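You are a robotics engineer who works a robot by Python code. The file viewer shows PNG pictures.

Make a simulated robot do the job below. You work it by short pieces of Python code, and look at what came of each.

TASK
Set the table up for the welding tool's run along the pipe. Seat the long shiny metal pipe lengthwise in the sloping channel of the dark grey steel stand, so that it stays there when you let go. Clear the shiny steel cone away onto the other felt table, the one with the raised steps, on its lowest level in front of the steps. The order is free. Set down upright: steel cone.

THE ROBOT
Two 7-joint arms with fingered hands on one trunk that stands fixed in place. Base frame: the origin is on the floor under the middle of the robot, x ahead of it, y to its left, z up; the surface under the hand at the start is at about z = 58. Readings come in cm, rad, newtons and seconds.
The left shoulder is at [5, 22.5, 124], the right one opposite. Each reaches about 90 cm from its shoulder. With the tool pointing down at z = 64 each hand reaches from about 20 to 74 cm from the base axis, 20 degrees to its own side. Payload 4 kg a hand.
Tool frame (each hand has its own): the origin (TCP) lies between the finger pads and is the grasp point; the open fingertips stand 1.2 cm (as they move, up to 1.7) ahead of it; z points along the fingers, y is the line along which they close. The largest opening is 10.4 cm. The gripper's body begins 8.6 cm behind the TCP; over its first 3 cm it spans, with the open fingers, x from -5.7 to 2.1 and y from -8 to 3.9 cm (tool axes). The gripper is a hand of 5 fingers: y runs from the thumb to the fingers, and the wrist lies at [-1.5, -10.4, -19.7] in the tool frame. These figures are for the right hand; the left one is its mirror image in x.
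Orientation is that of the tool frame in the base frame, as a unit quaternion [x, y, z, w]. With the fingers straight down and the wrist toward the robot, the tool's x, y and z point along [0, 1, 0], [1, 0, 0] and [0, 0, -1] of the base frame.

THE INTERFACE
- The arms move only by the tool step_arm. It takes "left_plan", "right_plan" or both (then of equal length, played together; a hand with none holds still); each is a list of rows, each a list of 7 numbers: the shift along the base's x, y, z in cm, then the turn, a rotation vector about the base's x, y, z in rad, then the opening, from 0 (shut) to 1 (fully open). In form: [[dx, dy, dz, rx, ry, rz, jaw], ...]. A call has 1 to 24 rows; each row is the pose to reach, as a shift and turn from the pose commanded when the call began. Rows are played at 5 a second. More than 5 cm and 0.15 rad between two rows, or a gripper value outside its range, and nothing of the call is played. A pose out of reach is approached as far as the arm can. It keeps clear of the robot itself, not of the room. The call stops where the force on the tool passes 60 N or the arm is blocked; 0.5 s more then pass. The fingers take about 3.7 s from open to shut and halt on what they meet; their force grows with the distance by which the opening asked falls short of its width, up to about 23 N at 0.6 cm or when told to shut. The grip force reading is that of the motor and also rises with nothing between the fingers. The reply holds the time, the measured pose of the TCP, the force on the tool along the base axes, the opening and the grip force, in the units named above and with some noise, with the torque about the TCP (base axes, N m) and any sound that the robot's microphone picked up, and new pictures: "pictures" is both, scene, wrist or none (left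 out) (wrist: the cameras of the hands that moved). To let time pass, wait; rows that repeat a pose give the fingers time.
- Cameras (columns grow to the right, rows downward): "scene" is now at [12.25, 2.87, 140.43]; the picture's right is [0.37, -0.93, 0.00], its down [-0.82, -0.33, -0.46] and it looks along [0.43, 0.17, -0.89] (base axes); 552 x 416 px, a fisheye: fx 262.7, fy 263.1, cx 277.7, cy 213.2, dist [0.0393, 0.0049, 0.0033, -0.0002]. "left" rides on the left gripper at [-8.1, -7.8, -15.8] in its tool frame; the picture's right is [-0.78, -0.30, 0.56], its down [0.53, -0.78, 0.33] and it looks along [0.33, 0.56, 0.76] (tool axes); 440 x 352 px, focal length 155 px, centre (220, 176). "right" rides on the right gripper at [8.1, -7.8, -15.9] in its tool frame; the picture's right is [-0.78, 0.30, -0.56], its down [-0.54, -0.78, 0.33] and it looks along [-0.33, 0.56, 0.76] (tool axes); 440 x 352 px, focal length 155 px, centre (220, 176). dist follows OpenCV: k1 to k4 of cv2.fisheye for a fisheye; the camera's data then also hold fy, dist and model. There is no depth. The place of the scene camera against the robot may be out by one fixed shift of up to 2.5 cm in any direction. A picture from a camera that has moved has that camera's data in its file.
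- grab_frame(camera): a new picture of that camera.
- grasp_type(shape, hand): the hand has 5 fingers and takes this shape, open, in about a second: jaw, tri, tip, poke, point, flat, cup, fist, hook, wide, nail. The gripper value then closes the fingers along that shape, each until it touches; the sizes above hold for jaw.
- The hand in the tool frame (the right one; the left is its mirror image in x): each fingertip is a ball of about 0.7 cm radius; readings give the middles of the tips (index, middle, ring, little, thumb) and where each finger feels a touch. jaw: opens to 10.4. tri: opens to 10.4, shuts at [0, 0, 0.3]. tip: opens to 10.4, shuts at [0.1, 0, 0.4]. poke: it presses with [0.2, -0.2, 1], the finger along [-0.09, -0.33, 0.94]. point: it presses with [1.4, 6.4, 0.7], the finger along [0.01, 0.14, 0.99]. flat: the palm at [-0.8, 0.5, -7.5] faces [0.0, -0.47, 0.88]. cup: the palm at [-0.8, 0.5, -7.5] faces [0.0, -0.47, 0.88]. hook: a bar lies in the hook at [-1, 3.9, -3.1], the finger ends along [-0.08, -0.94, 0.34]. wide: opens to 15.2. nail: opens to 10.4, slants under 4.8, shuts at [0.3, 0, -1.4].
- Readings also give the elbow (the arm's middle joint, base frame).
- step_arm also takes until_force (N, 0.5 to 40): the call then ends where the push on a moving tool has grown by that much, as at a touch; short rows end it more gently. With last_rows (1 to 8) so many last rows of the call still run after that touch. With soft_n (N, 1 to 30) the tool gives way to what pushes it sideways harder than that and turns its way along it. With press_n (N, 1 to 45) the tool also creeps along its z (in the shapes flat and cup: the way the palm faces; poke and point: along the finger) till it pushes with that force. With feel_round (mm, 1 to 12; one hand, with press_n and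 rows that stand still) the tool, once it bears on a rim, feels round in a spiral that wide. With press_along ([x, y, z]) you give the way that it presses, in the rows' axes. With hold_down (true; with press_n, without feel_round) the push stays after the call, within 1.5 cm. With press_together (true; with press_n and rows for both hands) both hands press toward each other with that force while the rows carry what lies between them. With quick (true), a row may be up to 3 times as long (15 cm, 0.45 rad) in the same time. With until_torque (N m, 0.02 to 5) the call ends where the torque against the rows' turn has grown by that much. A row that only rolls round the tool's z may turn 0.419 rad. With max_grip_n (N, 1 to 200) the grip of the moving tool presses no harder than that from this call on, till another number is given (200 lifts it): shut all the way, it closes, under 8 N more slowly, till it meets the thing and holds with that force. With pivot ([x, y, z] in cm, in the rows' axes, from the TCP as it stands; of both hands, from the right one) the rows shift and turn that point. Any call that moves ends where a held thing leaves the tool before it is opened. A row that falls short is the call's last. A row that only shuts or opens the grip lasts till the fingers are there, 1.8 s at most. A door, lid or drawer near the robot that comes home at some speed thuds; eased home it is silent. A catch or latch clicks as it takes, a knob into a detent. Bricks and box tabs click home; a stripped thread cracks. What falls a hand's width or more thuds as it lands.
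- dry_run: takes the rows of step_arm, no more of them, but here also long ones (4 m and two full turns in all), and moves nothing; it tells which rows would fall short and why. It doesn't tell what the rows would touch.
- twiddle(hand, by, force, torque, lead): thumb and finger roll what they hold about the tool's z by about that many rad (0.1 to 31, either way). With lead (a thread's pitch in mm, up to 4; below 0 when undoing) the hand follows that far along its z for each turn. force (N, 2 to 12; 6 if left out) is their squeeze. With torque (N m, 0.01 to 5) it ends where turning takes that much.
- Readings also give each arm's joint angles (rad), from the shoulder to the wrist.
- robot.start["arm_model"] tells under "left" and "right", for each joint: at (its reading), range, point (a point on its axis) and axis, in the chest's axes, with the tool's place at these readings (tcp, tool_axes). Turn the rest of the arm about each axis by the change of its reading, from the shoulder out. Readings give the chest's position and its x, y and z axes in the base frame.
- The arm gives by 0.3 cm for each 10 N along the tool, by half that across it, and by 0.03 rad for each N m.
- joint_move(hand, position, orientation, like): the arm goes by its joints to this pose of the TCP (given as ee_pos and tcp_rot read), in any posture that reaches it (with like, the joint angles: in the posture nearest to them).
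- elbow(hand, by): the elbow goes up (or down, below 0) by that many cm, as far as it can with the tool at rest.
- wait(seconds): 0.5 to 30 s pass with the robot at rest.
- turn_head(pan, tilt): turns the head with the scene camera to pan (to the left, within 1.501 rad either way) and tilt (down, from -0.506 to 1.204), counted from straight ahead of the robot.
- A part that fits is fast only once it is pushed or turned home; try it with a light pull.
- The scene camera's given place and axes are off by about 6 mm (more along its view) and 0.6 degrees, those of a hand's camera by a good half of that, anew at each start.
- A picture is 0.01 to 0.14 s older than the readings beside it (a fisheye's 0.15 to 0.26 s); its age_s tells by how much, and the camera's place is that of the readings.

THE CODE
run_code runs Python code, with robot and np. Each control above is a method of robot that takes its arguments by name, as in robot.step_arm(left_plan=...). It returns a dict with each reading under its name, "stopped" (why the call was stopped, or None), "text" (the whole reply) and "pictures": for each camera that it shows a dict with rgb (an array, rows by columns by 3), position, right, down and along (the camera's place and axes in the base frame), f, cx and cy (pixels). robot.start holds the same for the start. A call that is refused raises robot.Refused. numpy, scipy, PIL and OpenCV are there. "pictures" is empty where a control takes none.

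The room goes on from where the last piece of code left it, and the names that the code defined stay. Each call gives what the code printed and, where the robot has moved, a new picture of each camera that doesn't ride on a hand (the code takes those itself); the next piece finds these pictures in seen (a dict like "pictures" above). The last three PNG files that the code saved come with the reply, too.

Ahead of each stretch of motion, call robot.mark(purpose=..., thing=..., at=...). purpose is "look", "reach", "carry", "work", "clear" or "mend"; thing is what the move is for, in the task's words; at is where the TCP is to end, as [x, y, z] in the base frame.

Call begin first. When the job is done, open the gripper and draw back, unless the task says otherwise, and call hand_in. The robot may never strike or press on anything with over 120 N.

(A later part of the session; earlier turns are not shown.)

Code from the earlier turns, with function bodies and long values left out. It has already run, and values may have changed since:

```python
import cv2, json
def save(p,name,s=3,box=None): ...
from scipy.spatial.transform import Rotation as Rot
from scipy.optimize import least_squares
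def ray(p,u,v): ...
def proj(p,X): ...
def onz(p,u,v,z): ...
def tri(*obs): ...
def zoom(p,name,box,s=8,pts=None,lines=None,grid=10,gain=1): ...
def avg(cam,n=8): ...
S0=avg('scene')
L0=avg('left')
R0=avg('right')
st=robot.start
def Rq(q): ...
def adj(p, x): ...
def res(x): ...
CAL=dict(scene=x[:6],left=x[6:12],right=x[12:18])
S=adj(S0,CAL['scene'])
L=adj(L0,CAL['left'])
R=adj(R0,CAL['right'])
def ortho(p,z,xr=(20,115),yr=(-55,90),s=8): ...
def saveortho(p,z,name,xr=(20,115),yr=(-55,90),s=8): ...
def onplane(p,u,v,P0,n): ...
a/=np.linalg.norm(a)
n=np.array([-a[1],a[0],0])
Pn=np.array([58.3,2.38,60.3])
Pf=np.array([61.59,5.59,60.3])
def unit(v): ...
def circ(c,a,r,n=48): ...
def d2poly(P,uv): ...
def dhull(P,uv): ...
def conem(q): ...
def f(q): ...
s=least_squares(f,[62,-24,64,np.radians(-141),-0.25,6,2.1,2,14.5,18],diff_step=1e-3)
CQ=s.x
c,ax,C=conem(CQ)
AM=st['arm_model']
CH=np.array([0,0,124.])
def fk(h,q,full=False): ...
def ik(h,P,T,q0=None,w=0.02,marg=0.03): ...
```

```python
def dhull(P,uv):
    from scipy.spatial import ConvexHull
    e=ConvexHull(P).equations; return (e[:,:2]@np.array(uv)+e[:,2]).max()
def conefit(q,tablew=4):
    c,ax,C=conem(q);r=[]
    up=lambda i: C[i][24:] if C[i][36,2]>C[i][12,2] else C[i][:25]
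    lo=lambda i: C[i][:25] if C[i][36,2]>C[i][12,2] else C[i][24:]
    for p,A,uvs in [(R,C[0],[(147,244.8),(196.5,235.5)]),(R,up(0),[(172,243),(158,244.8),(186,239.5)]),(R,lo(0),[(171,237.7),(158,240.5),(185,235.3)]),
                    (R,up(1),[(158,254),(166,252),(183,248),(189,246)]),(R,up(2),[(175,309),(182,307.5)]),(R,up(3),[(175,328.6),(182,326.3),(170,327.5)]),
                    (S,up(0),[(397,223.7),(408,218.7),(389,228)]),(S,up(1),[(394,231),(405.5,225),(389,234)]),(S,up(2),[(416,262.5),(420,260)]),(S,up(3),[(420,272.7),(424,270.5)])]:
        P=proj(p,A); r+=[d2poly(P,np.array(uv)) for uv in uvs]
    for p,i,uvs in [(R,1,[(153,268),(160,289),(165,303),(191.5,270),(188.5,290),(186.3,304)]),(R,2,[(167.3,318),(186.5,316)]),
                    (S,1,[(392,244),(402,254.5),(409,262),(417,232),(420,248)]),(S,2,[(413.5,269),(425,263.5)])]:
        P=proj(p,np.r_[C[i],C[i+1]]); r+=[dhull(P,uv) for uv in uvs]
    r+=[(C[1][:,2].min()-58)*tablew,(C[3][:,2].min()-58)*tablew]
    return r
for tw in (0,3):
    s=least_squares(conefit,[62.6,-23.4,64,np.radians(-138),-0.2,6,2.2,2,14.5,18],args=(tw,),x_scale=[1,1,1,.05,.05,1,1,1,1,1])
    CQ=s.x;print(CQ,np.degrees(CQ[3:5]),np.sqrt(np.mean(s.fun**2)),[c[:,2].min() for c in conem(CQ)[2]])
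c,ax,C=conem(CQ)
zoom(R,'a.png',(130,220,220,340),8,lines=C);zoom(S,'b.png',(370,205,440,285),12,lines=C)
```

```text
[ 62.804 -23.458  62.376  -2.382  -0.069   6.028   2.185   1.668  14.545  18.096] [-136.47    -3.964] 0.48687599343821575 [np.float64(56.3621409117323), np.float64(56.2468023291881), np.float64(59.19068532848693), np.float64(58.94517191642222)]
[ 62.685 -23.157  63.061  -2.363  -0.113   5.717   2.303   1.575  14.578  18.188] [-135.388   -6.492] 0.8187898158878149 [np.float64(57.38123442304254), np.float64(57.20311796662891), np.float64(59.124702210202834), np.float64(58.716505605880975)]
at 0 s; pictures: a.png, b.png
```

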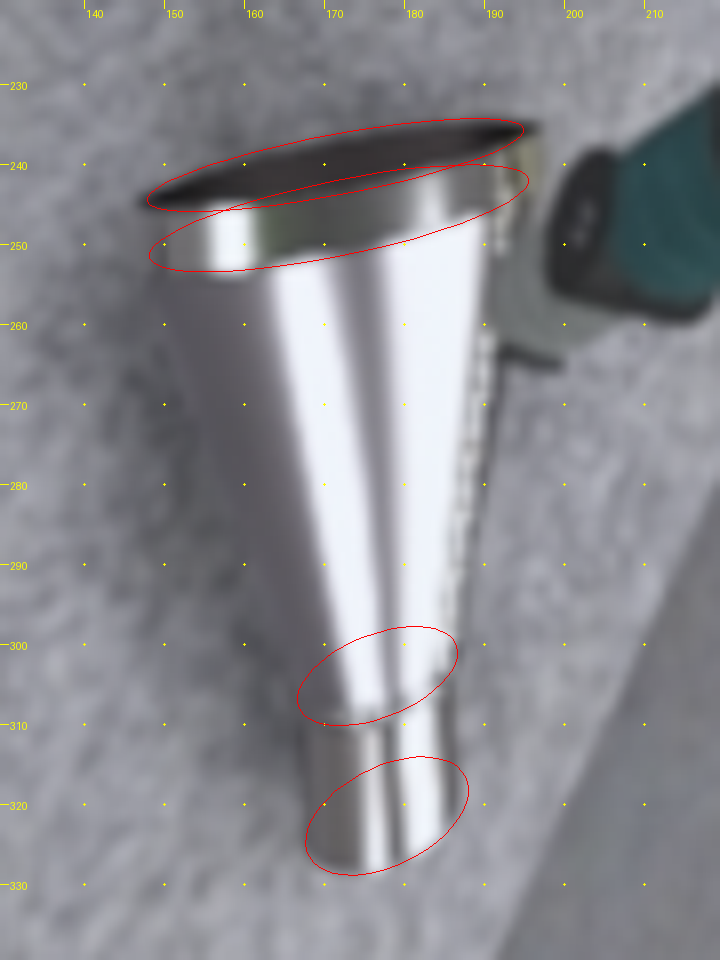

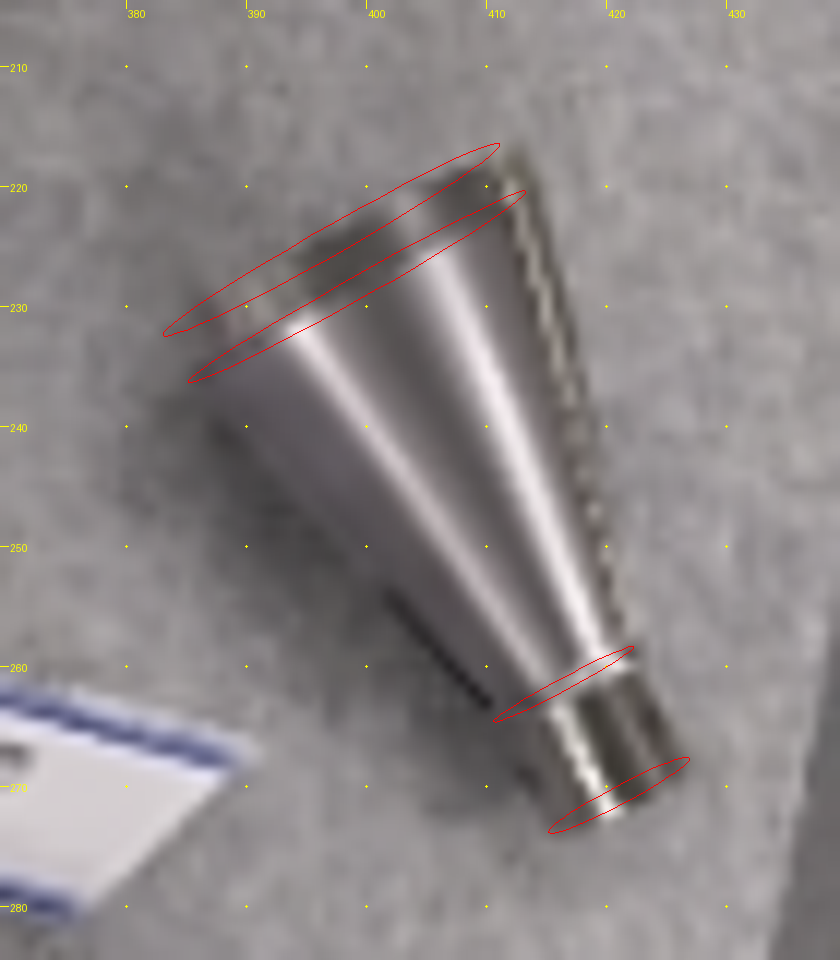

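```python
def ell(c,a,r1,r2,roll=0,n=48):
    a=unit(a);e1=unit(np.cross(a,[0,0,1]));e2=np.cross(a,e1)
    e1,e2=np.cos(roll)*e1+np.sin(roll)*e2,-np.sin(roll)*e1+np.cos(roll)*e2
    t=np.linspace(0,2*np.pi,n+1)
    return np.array(c)+r1*np.outer(np.cos(t),e1)+r2*np.outer(np.sin(t),e2)
def conem(q):
    c=q[:3];ax=np.array([np.cos(q[3])*np.cos(q[4]),np.sin(q[3])*np.cos(q[4]),np.sin(q[4])]);R1,r2,h1,h2,h3,Rb,ro=q[5:12]
    return c,ax,[ell(c,ax,R1,Rb,ro),ell(c+ax*h1,ax,R1,Rb,ro),ell(c+ax*h2,ax,r2,r2),ell(c+ax*h3,ax,r2,r2)]
for tw in (0,3):
    s=least_squares(conefit,[62.6,-23.4,62.4,np.radians(-137),-0.13,6,2.2,2,14.5,18,4.4,0],args=(tw,),x_scale=[1,1,1,.05,.05,1,1,1,1,1,1,.1])
    CQ=s.x;print(CQ,np.degrees(CQ[3:5]),np.sqrt(np.mean(s.fun**2)),[round(c[:,2].min(),2) for c in conem(CQ)[2]])
c,ax,C=conem(CQ)
zoom(R,'a.png',(130,220,220,340),8,lines=C);zoom(S,'b.png',(370,205,440,285),12,lines=C)
print('sign', onz(S,318,264.5,58),onz(S,376,281.5,58),[onz(S,325,249,z) for z in (64,66,68)],[onz(S,390.5,267,z) for z in (64,66,68)],onz(R,92,330,58),onz(R,0,322,66),onz(R,85,351,66))
```

```text
[ 62.855 -23.471  62.908  -2.386  -0.105   6.35    2.205   1.731  14.54   18.143   4.254  -0.056] [-136.68    -6.026] 0.3400880715285943 [np.float64(58.67), np.float64(58.49), np.float64(59.19), np.float64(58.81)]
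[ 63.007 -23.62   62.576  -2.39   -0.108   6.565   2.272   1.728  14.631  18.28    4.333  -0.147] [-136.947   -6.192] 0.41892871207602944 [np.float64(58.21), np.float64(58.03), np.float64(58.74), np.float64(58.35)]
sign [41.195 -0.848 58.   ] [ 42.123 -21.429  58.   ] [array([44.851, -1.099, 64.   ]), array([44.056, -0.987, 66.   ]), array([43.262, -0.875, 68.   ])] [array([ 46.29 , -23.333,  64.   ]), array([ 45.458, -22.648,  66.   ]), array([ 44.627, -21.964,  68.   ])] [ 42.111 -21.163  58.   ] [41.286 -8.636 66.   ] [ 41.992 -20.649  66.   ]
at 0 s; pictures: a.png, b.png
```

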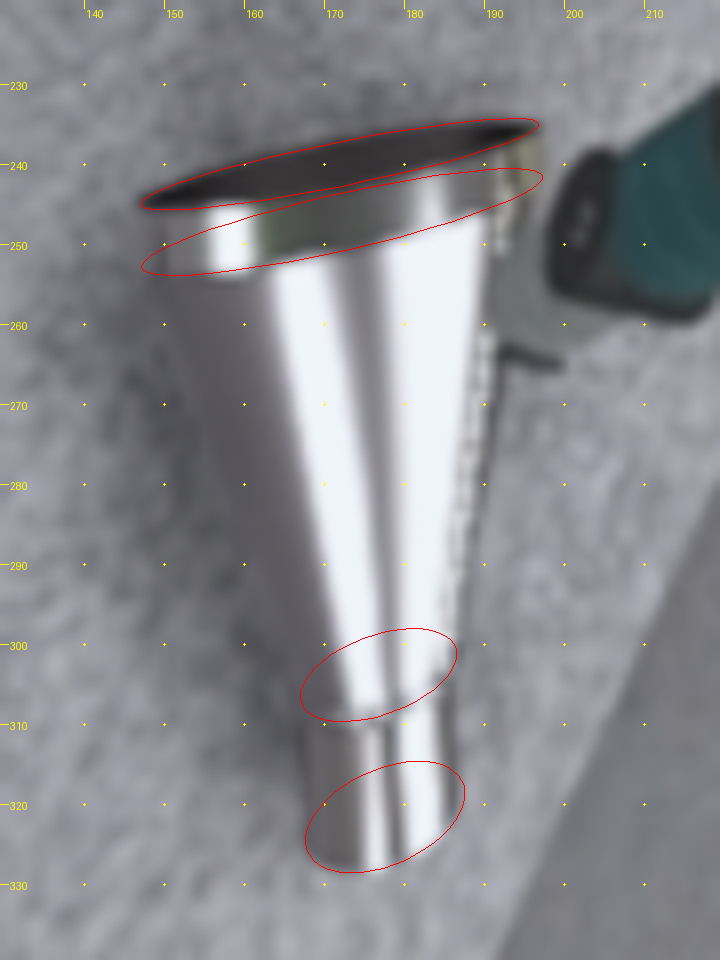

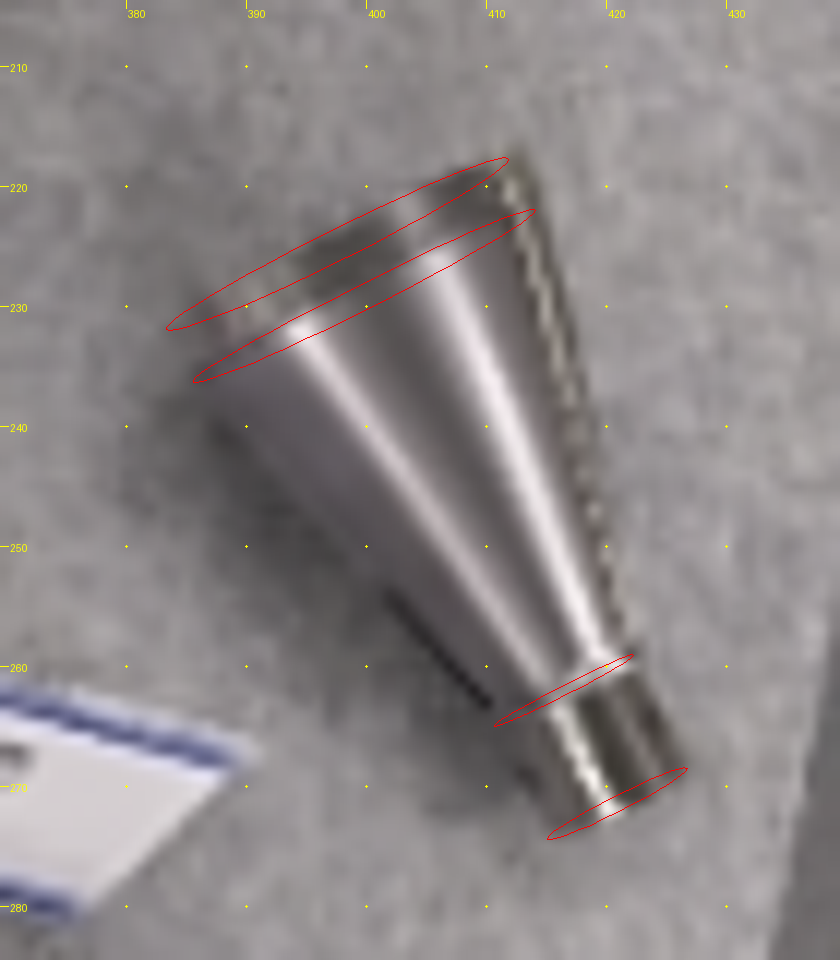

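```python
def Rv(v): return Rot.from_rotvec(np.array(v,float)).as_matrix()
def Rz(d): return Rv([0,0,np.radians(d)])
def Ry(d): return Rv([0,np.radians(d),0])
def Rx(d): return Rv([np.radians(d),0,0])
def frame(y,z):
    z=unit(z);y=unit(np.array(y)-z*(np.array(y)@z));return np.stack([np.cross(y,z),y,z],1)
Cc=np.array([62.9,-23.55,62.6]);az=np.radians(-136.8);el=np.radians(-7)
Cax=np.array([np.cos(az)*np.cos(el),np.sin(az)*np.cos(el),np.sin(el)])
Cy=unit(np.cross([0,0,1],Cax));print(Cy)
CF=frame(Cy,Cax)   # cone frame, z to the neck
def conegrasp(h,phi,roll=0):
    dn=np.cross(Cy,Cax); dn=dn if dn[2]<0 else -dn
    z=np.cos(np.radians(phi))*dn-np.sin(np.radians(phi))*Cax
    return Cc+h*Cax,Rv(Cax*np.radians(roll))@frame(Cy,z)
rng=np.random.default_rng(0)
def allik(h,P,T,n=12):
    rg=np.array(AM[h]['range']);out=[]
    for i in range(n):
        q0=np.array([0.6,0.2,rng.uniform(-1.5,1.5),0.9,rng.uniform(-2.5,2.5),rng.uniform(-1.5,1.5),rng.uniform(-2.8,2.8)])
        q,e=ik(h,P,T,q0)
        if e<0.1: out.append(q)
    return out
for phi in (35,):
    P,T=conegrasp(10,phi);q,e=ik('right',P,T);print('pick',phi,P,q,e)
    for yaw in (-10,10,25,40,55):
        Cn=frame(Rz(yaw)@[0,1,0],[0,0,1]);M=Cn@CF.T
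        P2=np.array([44,31,58])+M@(P-Cc);T2=M@T
        sols=allik('right',P2,T2,8)
        print(yaw,T2[:,2],'cam',P2+T2@[8.1,-7.8,-15.9],'wr',P2+T2@[-1.5,-10.4,-19.7],len(sols))
        for q in sols: print('    ',q,fk('right',q,True)[2][3])
```

```text
[ 0.685 -0.729  0.   ]
pick 35 [ 55.665 -30.344  61.381] [ 0.061  0.079  0.197  1.108  0.487 -0.276  0.498] 3.866778045677519e-05
-10 [ 0.807 -0.142 -0.574] cam [25.244 26.387 70.485] wr [27.149 23.411 80.528] 0
10 [ 0.807  0.142 -0.574] cam [27.952 20.25  70.485] wr [30.761 18.105 80.528] 8
     [ 0.308 -0.371 -1.054  0.746 -0.671 -0.175 -0.346] [15.649 -8.181 93.829]
     [ 0.308 -0.371 -1.053  0.747  2.473  0.176  2.792] [15.647 -8.181 93.829]
     [ 0.308 -0.371 -1.054  0.746 -0.672 -0.176 -0.346] [15.649 -8.181 93.829]
     [ 0.308 -0.371 -1.053  0.747  2.473  0.176  2.793] [15.648 -8.181 93.829]
     [ 0.672 -0.335 -1.876  0.747  2.464  0.432 -2.507] [24.715 -9.2   98.248]
     [ 0.308 -0.371 -1.054  0.746 -0.672 -0.175 -0.346] [15.649 -8.181 93.829]
     [ 0.308 -0.371 -1.054  0.746 -0.671 -0.175 -0.346] [15.647 -8.181 93.829]
     [ 0.418 -0.329 -1.311  0.746 -0.784 -0.255  0.068] [18.654 -9.356 94.513]
25 [ 0.742  0.346 -0.574] cam [31.282 16.463 70.485] wr [34.55  15.118 80.528] 8
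     [ 0.591 -0.251 -1.556  0.764  2.822  0.052  2.972] [ 23.625 -11.885  96.267]
     [ 0.528 -0.256 -1.413  0.764 -2.461  0.065  1.813] [ 22.062 -11.733  95.336]
     [ 0.495 -0.262 -1.339  0.764  0.903 -0.09  -1.633] [ 21.215 -11.554  94.915]
     [ 0.59  -0.251 -1.554  0.764  2.832  0.051  2.96 ] [ 23.609 -11.884  96.256]
     [ 0.591 -0.251 -1.556  0.764  2.822  0.052  2.972] [ 23.625 -11.885  96.267]
     [ 0.591 -0.251 -1.556  0.764  2.822  0.052  2.972] [ 23.625 -11.885  96.267]
     [ 0.591 -0.251 -1.556  0.764  2.822  0.052  2.972] [ 23.625 -11.885  96.267]
     [ 0.591 -0.251 -1.556  0.764  2.822  0.052  2.972] [ 23.625 -11.885  96.267]
40 [ 0.628  0.527 -0.574] cam [35.477 13.666 70.485] wr [38.982 13.213 80.528] 6
     [ 0.409 -0.354 -0.822  0.653 -1.774  0.547  0.426] [19.098 -9.013 94.879]
     [ 0.505 -0.291 -1.131  0.653  1.696 -0.43  -2.704] [ 21.72  -10.714  95.536]
     [ 0.389 -0.371 -0.751  0.653 -1.841  0.573  0.415] [18.548 -8.529 94.846]
     [ 0.389 -0.371 -0.751  0.653 -1.841  0.573  0.415] [18.548 -8.529 94.846]
     [ 0.586 -0.265 -1.361  0.653 -1.135  0.346  0.372] [ 23.754 -11.439  96.529]
     [ 0.42  -0.344 -0.861  0.653 -1.736  0.533  0.432] [19.41  -9.265 94.916]
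55 [ 0.47   0.671 -0.574] cam [40.254 12.051 70.485] wr [43.757 12.521 80.528] 0
at 0 s; pictures: none, as the robot has not moved
```

```python
from scipy.spatial.transform import Slerp
CMD={h:(np.array(st[h+'_ee_pos'],float),Rq(st[h+'_tcp_rot']),1.0) for h in ('left','right')}
def row(h,P,T,j):
    P0,T0,_=CMD[h];return [float(v) for v in np.r_[np.array(P)-P0,Rot.from_matrix(T@T0.T).as_rotvec(),j]]
def dry(h,wps):
    r=robot.dry_run(**{h+'_plan':[row(h,*w) for w in wps]});print(r['text']);return r
CHd=unit([0.697,-0.717,0]);CHn=np.array([0.717,0.697,0]);CH0=np.array([59.95,3.98,60.3]);SL=0.265
def pframe(az,el): # x: to the wide end, y: side (away from robot), z: down
    a=np.array([np.cos(np.radians(az))*np.cos(np.radians(el)),np.sin(np.radians(az))*np.cos(np.radians(el)),np.sin(np.radians(el))])
    y=unit(np.cross([0,0,1],a));return np.stack([-a,y,np.cross(-a,y)],1)
PF0=pframe(-94.2,-1);PC0=np.array([50.35,47,63.7]);print(PF0)
azc=np.degrees(np.arctan2(CHd[1],CHd[0]))
for tilt in (0,8,14,20):
    G=Ry(-tilt)
    T=PF0@G;P=PC0+PF0@[0,0,1.2];q,e=ik('left',P,T);print('tilt',tilt,T[:,2],q,round(e,2))
    for s_ in (8,10,11.5):
        PF=pframe(azc,11.4);PC=CH0+CHd*s_;PC[2]=69.8
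        q2,e=ik('left',PC+PF@[0,0,1.2],PF@G,q);print('   ',s_,q2,round(e,2))
P,T=conegrasp(10,35)
Cn=frame(Rz(22)@[0,1,0],[0,0,1]);M=Cn@CF.T
P2=np.array([44,31,58])+M@(P-Cc);T2=M@T
sl=Slerp([0,1],Rot.from_matrix([T,T2]))
dry('right',[(P-T[:,2]*14+[0,0,8],T,1),(P,T,1),(P+[0,0,22],T,1),([52,0,88],sl(.5).as_matrix(),1),(P2+[0,0,18],T2,1),(P2,T2,1)])
G=Ry(-14);PF=pframe(azc,11.4)
w=[(PC0+[0,0,12],PF0@G,1),(PC0-[0,0,1.2],PF0@G,1),(PC0+[0,0,20],PF0@G,1)]
for s_,z in ((4,85),(8,68.6),(10,68.6),(11,68.6),(12,68.6)):
    PC=CH0+CHd*s_;PC[2]=z;w.append((PC,PF@G,1))
dry('left',w);
```

```text
[[ 0.073  0.997  0.001]
 [ 0.997 -0.073  0.017]
 [ 0.017  0.    -1.   ]]
tilt 0 [ 0.001  0.017 -1.   ] [ 0.137  0.663 -0.256  1.068  0.964 -0.537 -0.362] 0.0
    8 [ 0.792 -0.282 -0.84   0.408 -0.286 -1.005  1.805] 0.0
    10 [ 0.946 -0.371 -1.559  0.129  0.412 -0.855  1.924] 0.74
    11.5 [ 0.952 -0.371 -1.574  0.135  0.423 -0.835  1.932] 1.74
tilt 8 [-0.009 -0.122 -0.993] [ 0.164  0.548  0.01   0.96   1.1   -0.712 -0.676] 0.0
    8 [ 0.622 -0.255 -0.552  0.636 -0.566 -0.933  1.764] 0.0
    10 [ 0.76  -0.295 -0.715  0.402 -0.448 -0.872  1.892] 0.0
    11.5 [ 0.909 -0.371 -1.243  0.118  0.033 -0.748  2.032] 0.44
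tilt 14 [-0.016 -0.224 -0.974] [ 0.218  0.502  0.143  0.854  1.151 -0.829 -0.816] 0.0
    8 [ 0.527 -0.273 -0.39   0.731 -0.707 -0.824  1.747] 0.0
    10 [ 0.642 -0.279 -0.52   0.555 -0.641 -0.805  1.876] 0.0
    11.5 [ 0.766 -0.309 -0.697  0.346 -0.527 -0.756  2.013] 0.0
tilt 20 [-0.024 -0.325 -0.946] [ 0.292  0.482  0.244  0.717  1.185 -0.931 -0.927] 0.0
    8 [ 0.452 -0.311 -0.227  0.791 -0.835 -0.685  1.733] 0.0
    10 [ 0.557 -0.288 -0.373  0.64  -0.785 -0.698  1.886] 0.0
    11.5 [ 0.657 -0.289 -0.513  0.487 -0.724 -0.688  2.02 ] 0.0
right hand would fall short: row 6 (row 6: the arm would meet the robot's body; short by 3.1 cm and 0.0 rad; no clear posture reaches the last pose from here)
right fingertips at the last pose, as now bent (base frame): [[41.7, 36.3, 67.4], [42.6, 36.8, 68.8], [43.2, 37.0, 70.4], [42.7, 36.6, 72.7], [46.3, 25.5, 68.0]]
every row is in reach
left fingertips at the last pose, as now bent (base frame): [[72.9, -1.0, 68.6], [71.9, 0.1, 67.7], [70.8, 1.4, 67.4], [69.1, 2.7, 68.5], [64.1, -8.8, 68.4]]
at 0 s; pictures: scene
```

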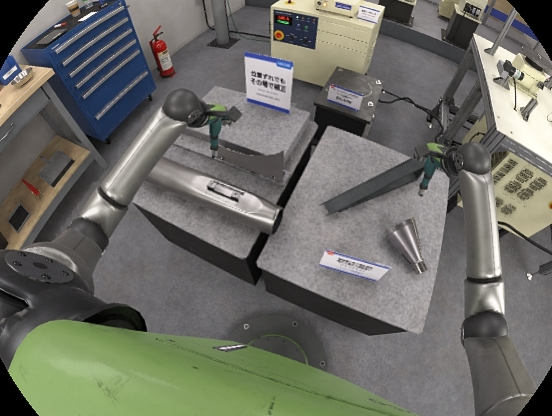

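```python
import time
t0=time.time()
def conepath(h,phi,yaw,xy):
    P,T=conegrasp(h,phi)
    Cn=frame(Rz(yaw)@[0,1,0],[0,0,1]);M=Cn@CF.T
    P2=np.array([xy[0],xy[1],58])+M@(P-Cc);T2=M@T
    sl=Slerp([0,1],Rot.from_matrix([T,T2]))
    return [(P+[0,0,22],T,1),([52,0,84],sl(.5).as_matrix(),1),(P2+[0,0,8],T2,1),(P2,T2,1)]
for h,phi in ((10,35),(12,42)):
  for xy in ((44,30),(47,30),(50,29)):
    for yaw in (10,25,38):
        r=robot.dry_run(right_plan=[row('right',*w) for w in conepath(h,phi,yaw,xy)])
        print(h,phi,xy,yaw,r['text'].split('\n')[0][:170])
print(time.time()-t0)
```

```text
10 35 (44, 30) 10 right hand would fall short: row 4 (row 4: the arm would meet the robot's body; short by 3.1 cm and 0.0 rad; no clear posture reaches the last pose from here)
10 35 (44, 30) 25 every row is in reach
10 35 (44, 30) 38 every row is in reach
10 35 (47, 30) 10 right hand would fall short: row 4 (row 4: the arm would meet the robot's body; short by 4.1 cm and 0.0 rad; no clear posture reaches the last pose from here)
10 35 (47, 30) 25 right hand would fall short: row 4 (row 4: the arm would meet the robot's body; short by 1.2 cm and 0.0 rad; no clear posture reaches the last pose from here)
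10 35 (47, 30) 38 right hand would fall short: row 4 (row 4: the arm would meet the robot's body; short by 0.8 cm and 0.0 rad; no clear posture reaches the last pose from here)
10 35 (50, 29) 10 right hand would fall short: row 4 (row 4: the arm would meet the robot's body; short by 3.1 cm and 0.0 rad; no clear posture reaches the last pose from here)
10 35 (50, 29) 25 right hand would fall short: row 4 (row 4: the arm would meet the robot's body; short by 1.2 cm and 0.0 rad; no clear posture reaches the last pose from here)
10 35 (50, 29) 38 right hand would fall short: row 4 (row 4: the arm would meet the robot's body; short by 1.7 cm and 0.0 rad; no clear posture reaches the last pose from here)
12 42 (44, 30) 10 every row is in reach
12 42 (44, 30) 25 every row is in reach
12 42 (44, 30) 38 every row is in reach
12 42 (47, 30) 10 right hand would fall short: row 4 (row 4: the arm would meet the robot's body; short by 2.0 cm and 0.0 rad; no clear posture reaches the last pose from here)
12 42 (47, 30) 25 every row is in reach
12 42 (47, 30) 38 every row is in reach
12 42 (50, 29) 10 right hand would fall short: row 4 (row 4: the arm would meet the robot's body; short by 1.7 cm and 0.0 rad; no clear posture reaches the last pose from here)
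12 42 (50, 29) 25 every row is in reach
12 42 (50, 29) 38 every row is in reach
7.472988843917847
at 0 s; pictures: scene
```

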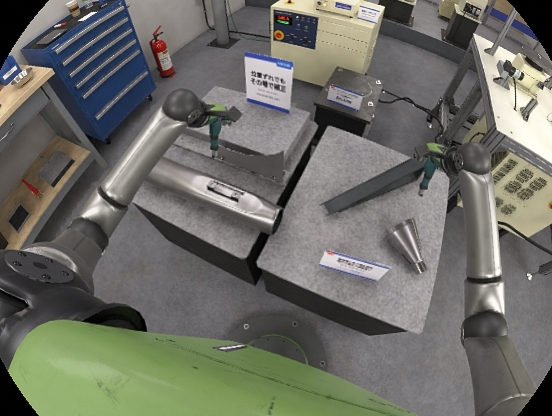

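```python
LAST={}
def pose(r,h): return np.array(r[h+'_ee_pos'],float),Rq(r[h+'_tcp_rot'])
def path(h,wps,n=None,v=3.5,w=0.11,ease=True,smooth=0):
    P0,T0,j0=CMD[h];W=[(P0,T0,j0)]+[(np.array(p,float),t,j) for p,t,j in wps]
    d=[max(np.linalg.norm(b[0]-a[0])/v,Rot.from_matrix(b[1]@a[1].T).magnitude()/w,1e-3) for a,b in zip(W,W[1:])]
    c=np.r_[0,np.cumsum(d)]
    if n is None: n=int(min(24,max(2,np.ceil(c[-1]*(1.15 if ease else 1)))))
    u=np.arange(1,n+1)/n
    if ease: u=0.5*u+0.5*(3*u**2-2*u**3)
    t=np.clip(u*c[-1],0,c[-1]);sl=Slerp(c,Rot.from_matrix([x[1] for x in W]))
    Ps=np.stack([np.interp(t,c,[x[0][k] for x in W]) for k in range(3)],1)
    for _ in range(smooth):
        Q=np.r_[[P0],Ps];Ps[:-1]=0.25*Q[:-2]+0.5*Q[1:-1]+0.25*Q[2:]
    return [(Ps[i],sl(t[i]).as_matrix(),float(np.interp(t[i],c,[x[2] for x in W]))) for i in range(n)]
def show(r,hs):
    print('t',r['t'],'stopped',r['stopped'])
    for l in r['text'].split('\n'):
        if any(l.startswith(h) for h in hs) or not l.startswith(('left','right','t:','chest','head')): print('  ',l)
def play(plans,quiet=False,**kw):
    r=robot.step_arm(**{h+'_plan':[row(h,*w) for w in p] for h,p in plans.items()},**kw)
    for h,p in plans.items():
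        if r['stopped']: CMD[h]=(*pose(r,h),p[-1][2])
        else: CMD[h]=p[-1]
    LAST['r']=r
    if not quiet: show(r,list(plans))
    return r
def cam(c,n=6):
    p=avg(c,n)
    return adj(p,CAL[c])
GL=Ry(-12)
TL=PF0@GL;PL=PC0+PF0@[0,0,1.2]
preL=PL-TL[:,2]*13
Pc,Tc=conegrasp(11,38);preR=Pc-Tc[:,2]*9+[0,0,10]
print(preL,preR)
robot.mark(purpose='reach',thing='long shiny metal pipe',at=[float(v) for v in PL])
r=robot.grasp_type(shape='wide',hand='left')
pr=path('right',[(preR,Tc,1)]);pl=path('left',[(preL,TL,1)],n=len(pr))
r=play(dict(left=pl,right=pr))
S1=cam('scene');L1=cam('left');R1=cam('right')
save(S1,'a.png',3);save(L1,'b.png',3);save(R1,'c.png',3)
```

```text
[50.533 49.495 75.261] [ 50.302 -35.38   77.623]
t 4.2 stopped None
   left_ee_pos: [50.42, 49.46, 75.28]
   left_tcp_rot: [0.727, 0.68, -0.067, 0.067]
   left_wrist_force: [-0.3, -0.6, -0.6]
   left_ft_torque: [0.02, 0.01, -0.02]
   left_grip_width: 15.18
   left_finger_force: 0.0
   left_shape: wide
   left_fingertips: [[-0.6, 8.23, -1.41], [1.09, 8.33, -1.29], [2.8, 8.37, -1.66], [4.66, 7.76, -3.81], [0.02, -8.25, -1.47]]
   left_joint angles: [0.068, 0.833, -0.047, 1.299, 1.241, -0.845, -0.351]
   left_elbow: [8.45, 48.33, 100.54]
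   right_ee_pos: [50.23, -35.39, 77.72]
   right_tcp_rot: [0.858, 0.341, 0.358, -0.14]
   right_wrist_force: [0.3, -0.2, -0.1]
   right_ft_torque: [0.0, -0.02, 0.01]
   right_grip_width: 10.37
   right_finger_force: 0.1
   right_shape: jaw
   right_fingertips: [[0.54, 5.81, 0.33], [-1.08, 5.84, 0.37], [-2.77, 5.89, -0.01], [-4.29, 5.69, -1.94], [-0.03, -5.86, 0.2]]
   right_joint angles: [-0.215, 0.246, 0.25, 1.785, 0.45, -0.663, 0.834]
   right_elbow: [-0.38, -31.4, 90.55]
   left joints allow a turn about the tool's z of: [1.222, -2.967]
   right joints allow a turn about the tool's z of: [3.84, -5.585]
at 4 s; pictures: scene, a.png, b.png, c.png
```

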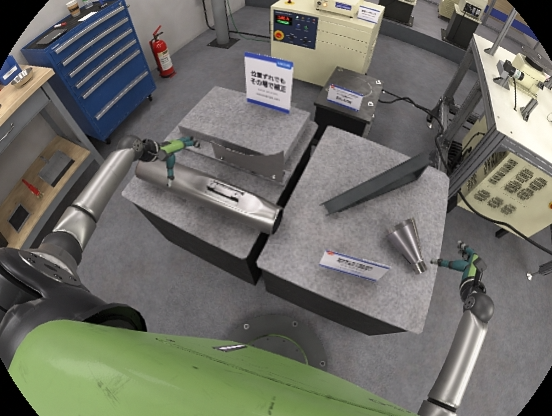

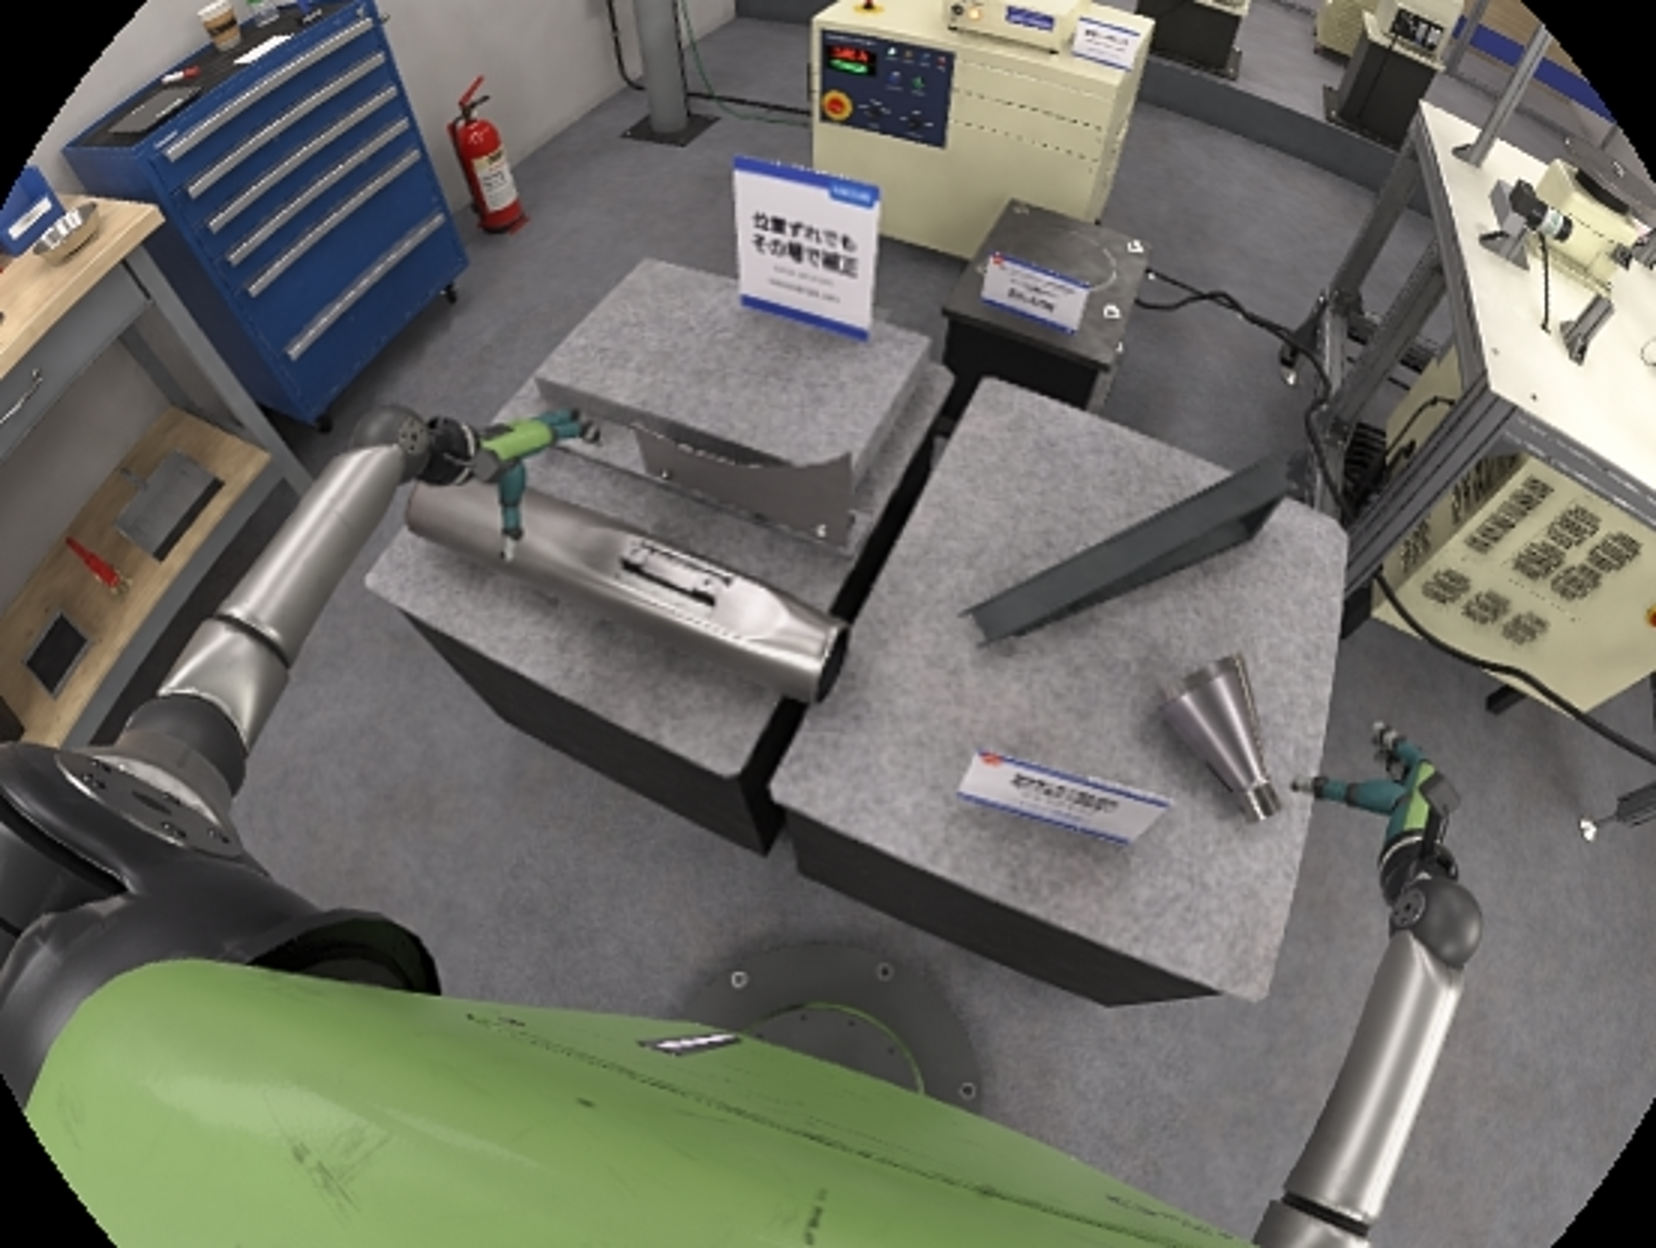

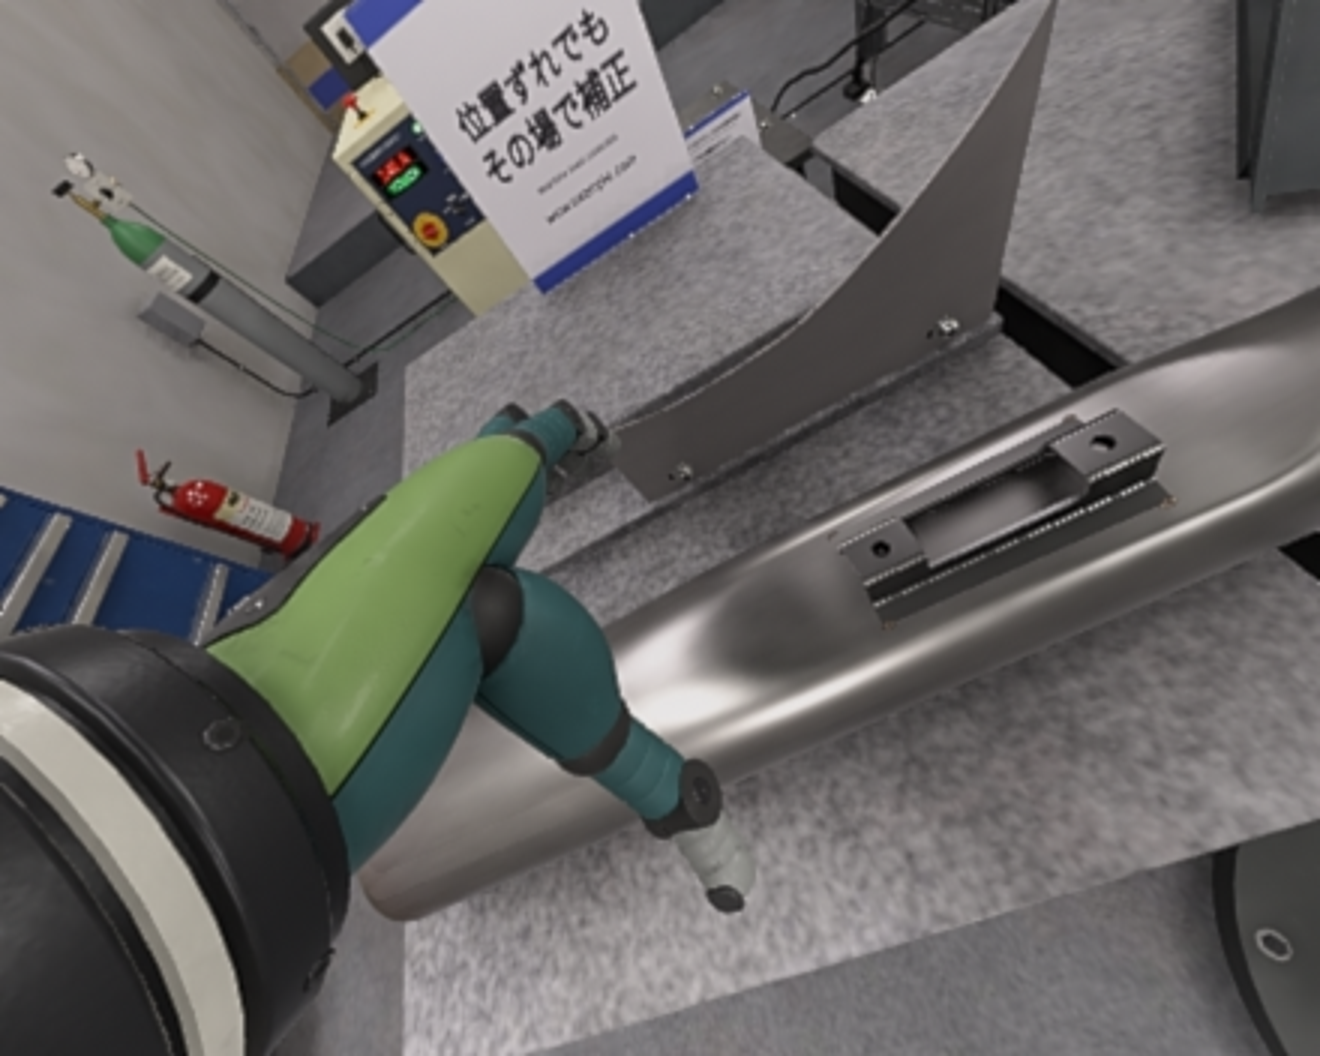

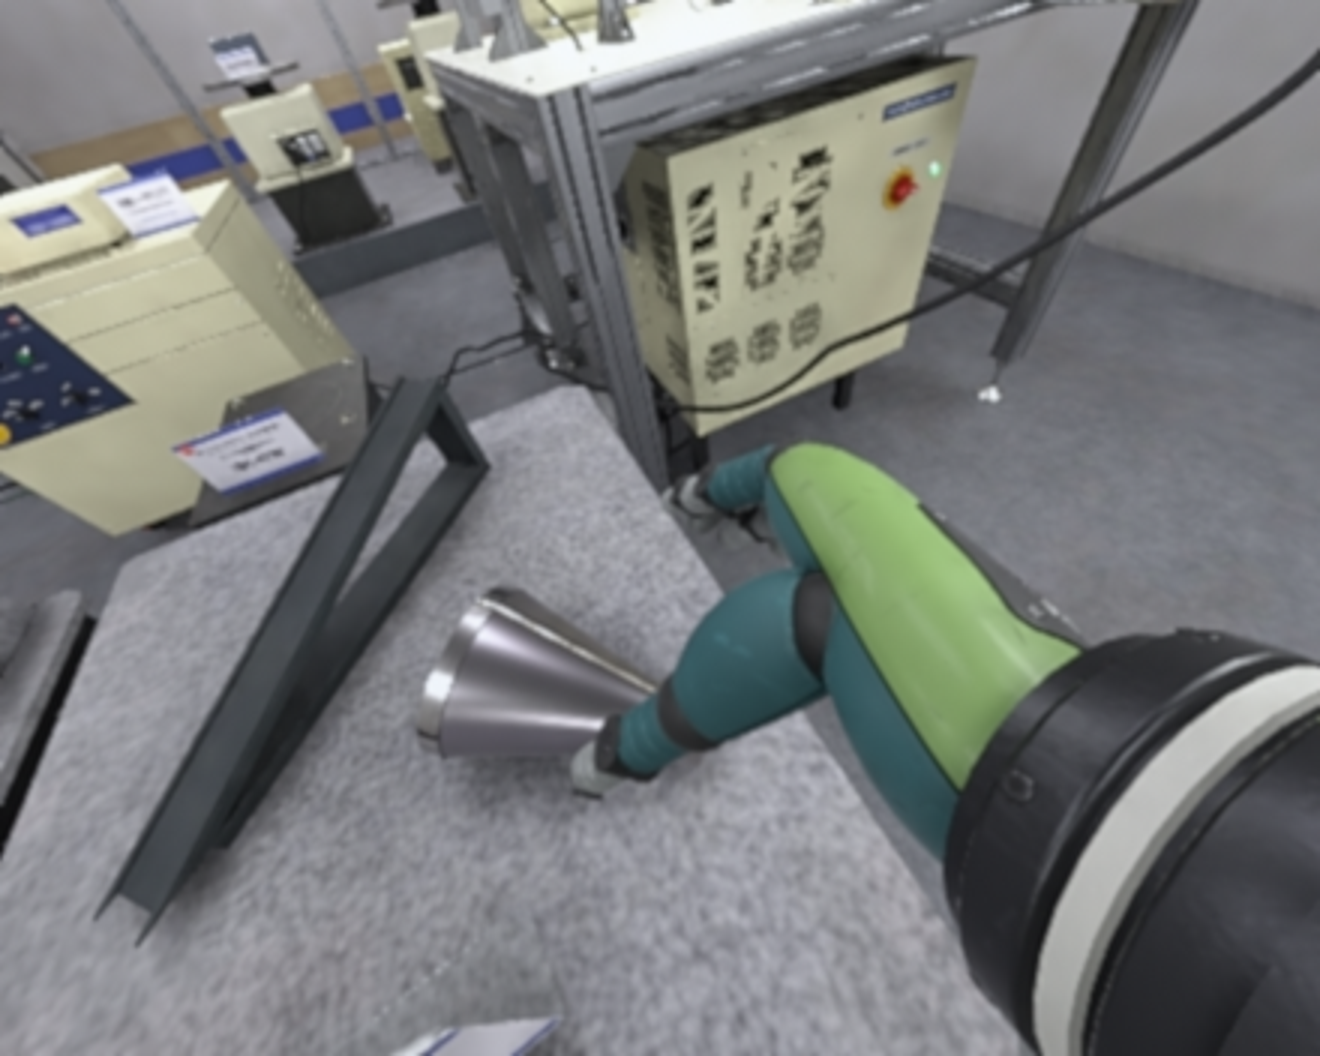

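```python
zoom(R1,'a.png',(100,110,180,190),13,gain=1.7)
zoom(R1,'b.png',(20,240,100,325),12,gain=1.6)
zoom(S1,'c.png',(395,140,445,190),18,gain=1.9)
```

```text
at 4 s; pictures: a.png, b.png, c.png
```

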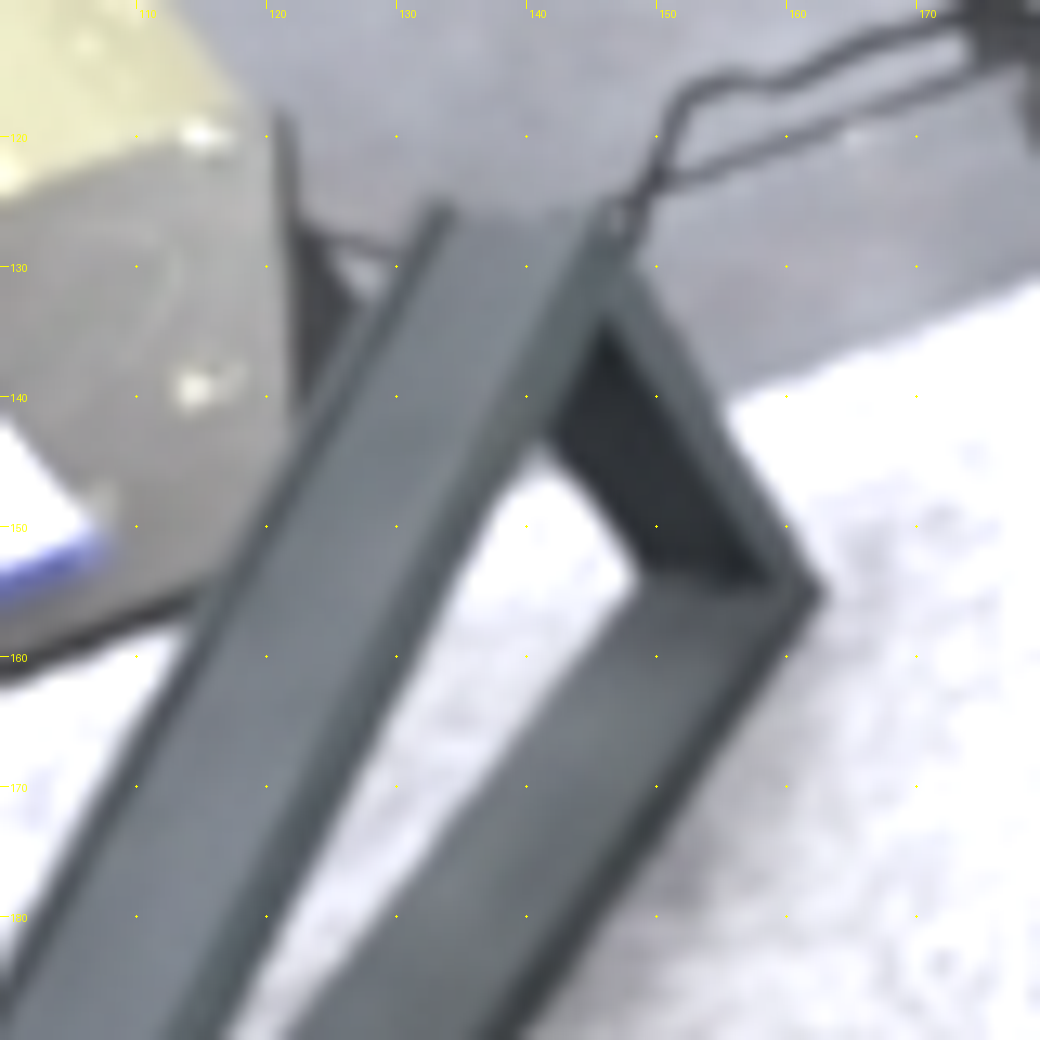

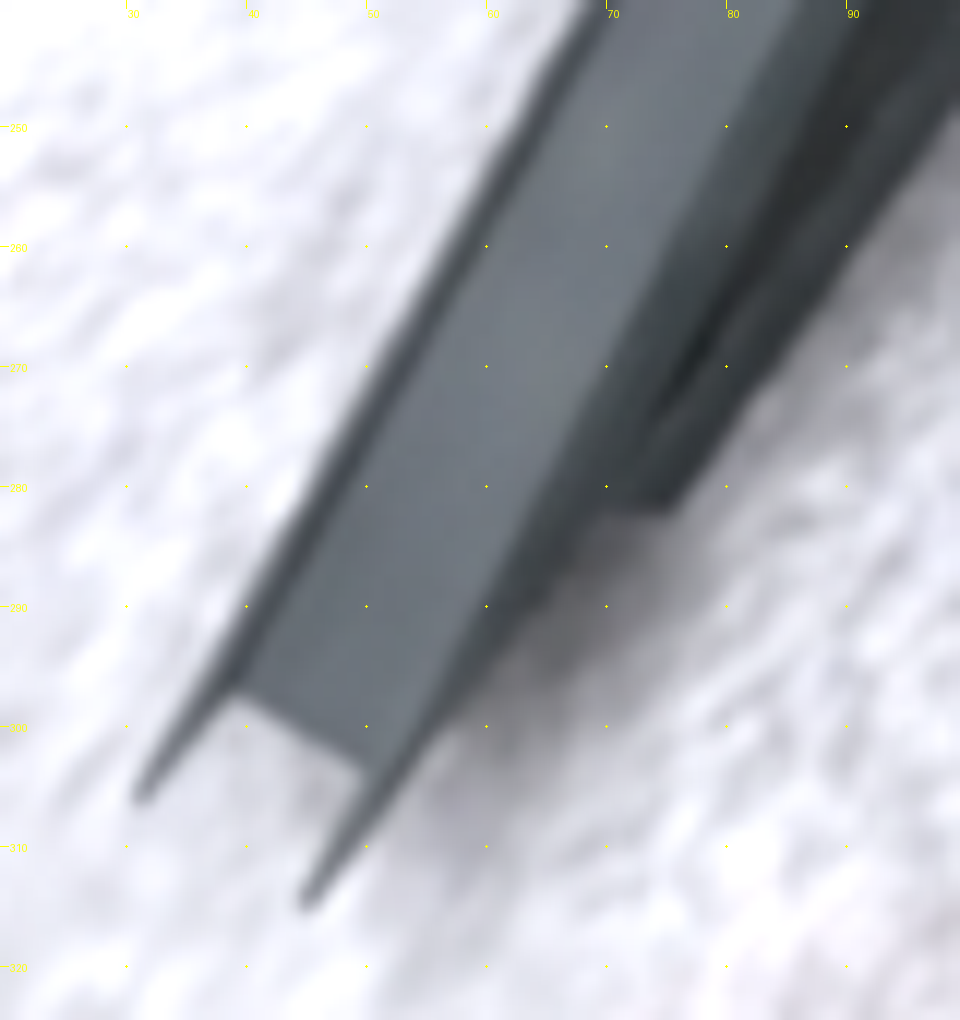

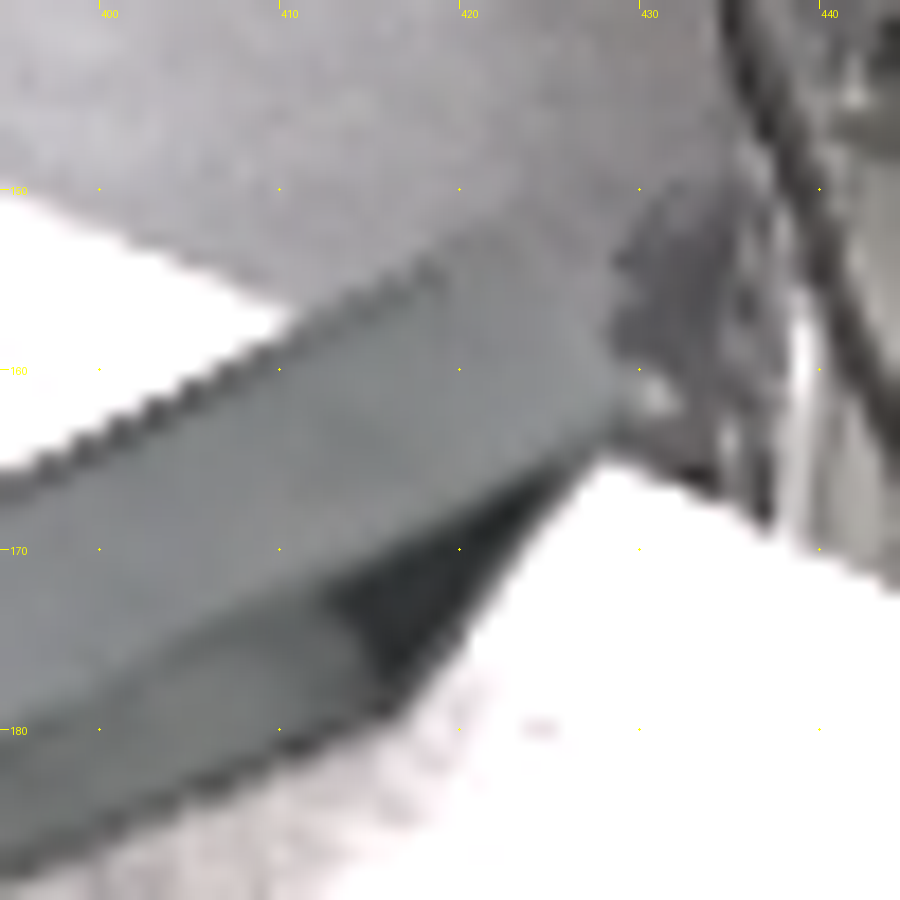

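```python
zoom(L1,'d.png',(260,80,440,250),7)
zoom(L1,'e.png',(110,130,290,320),6)
zoom(S1,'f.png',(115,135,215,215),12)
```

```text
at 4 s; pictures: d.png, e.png, f.png
```

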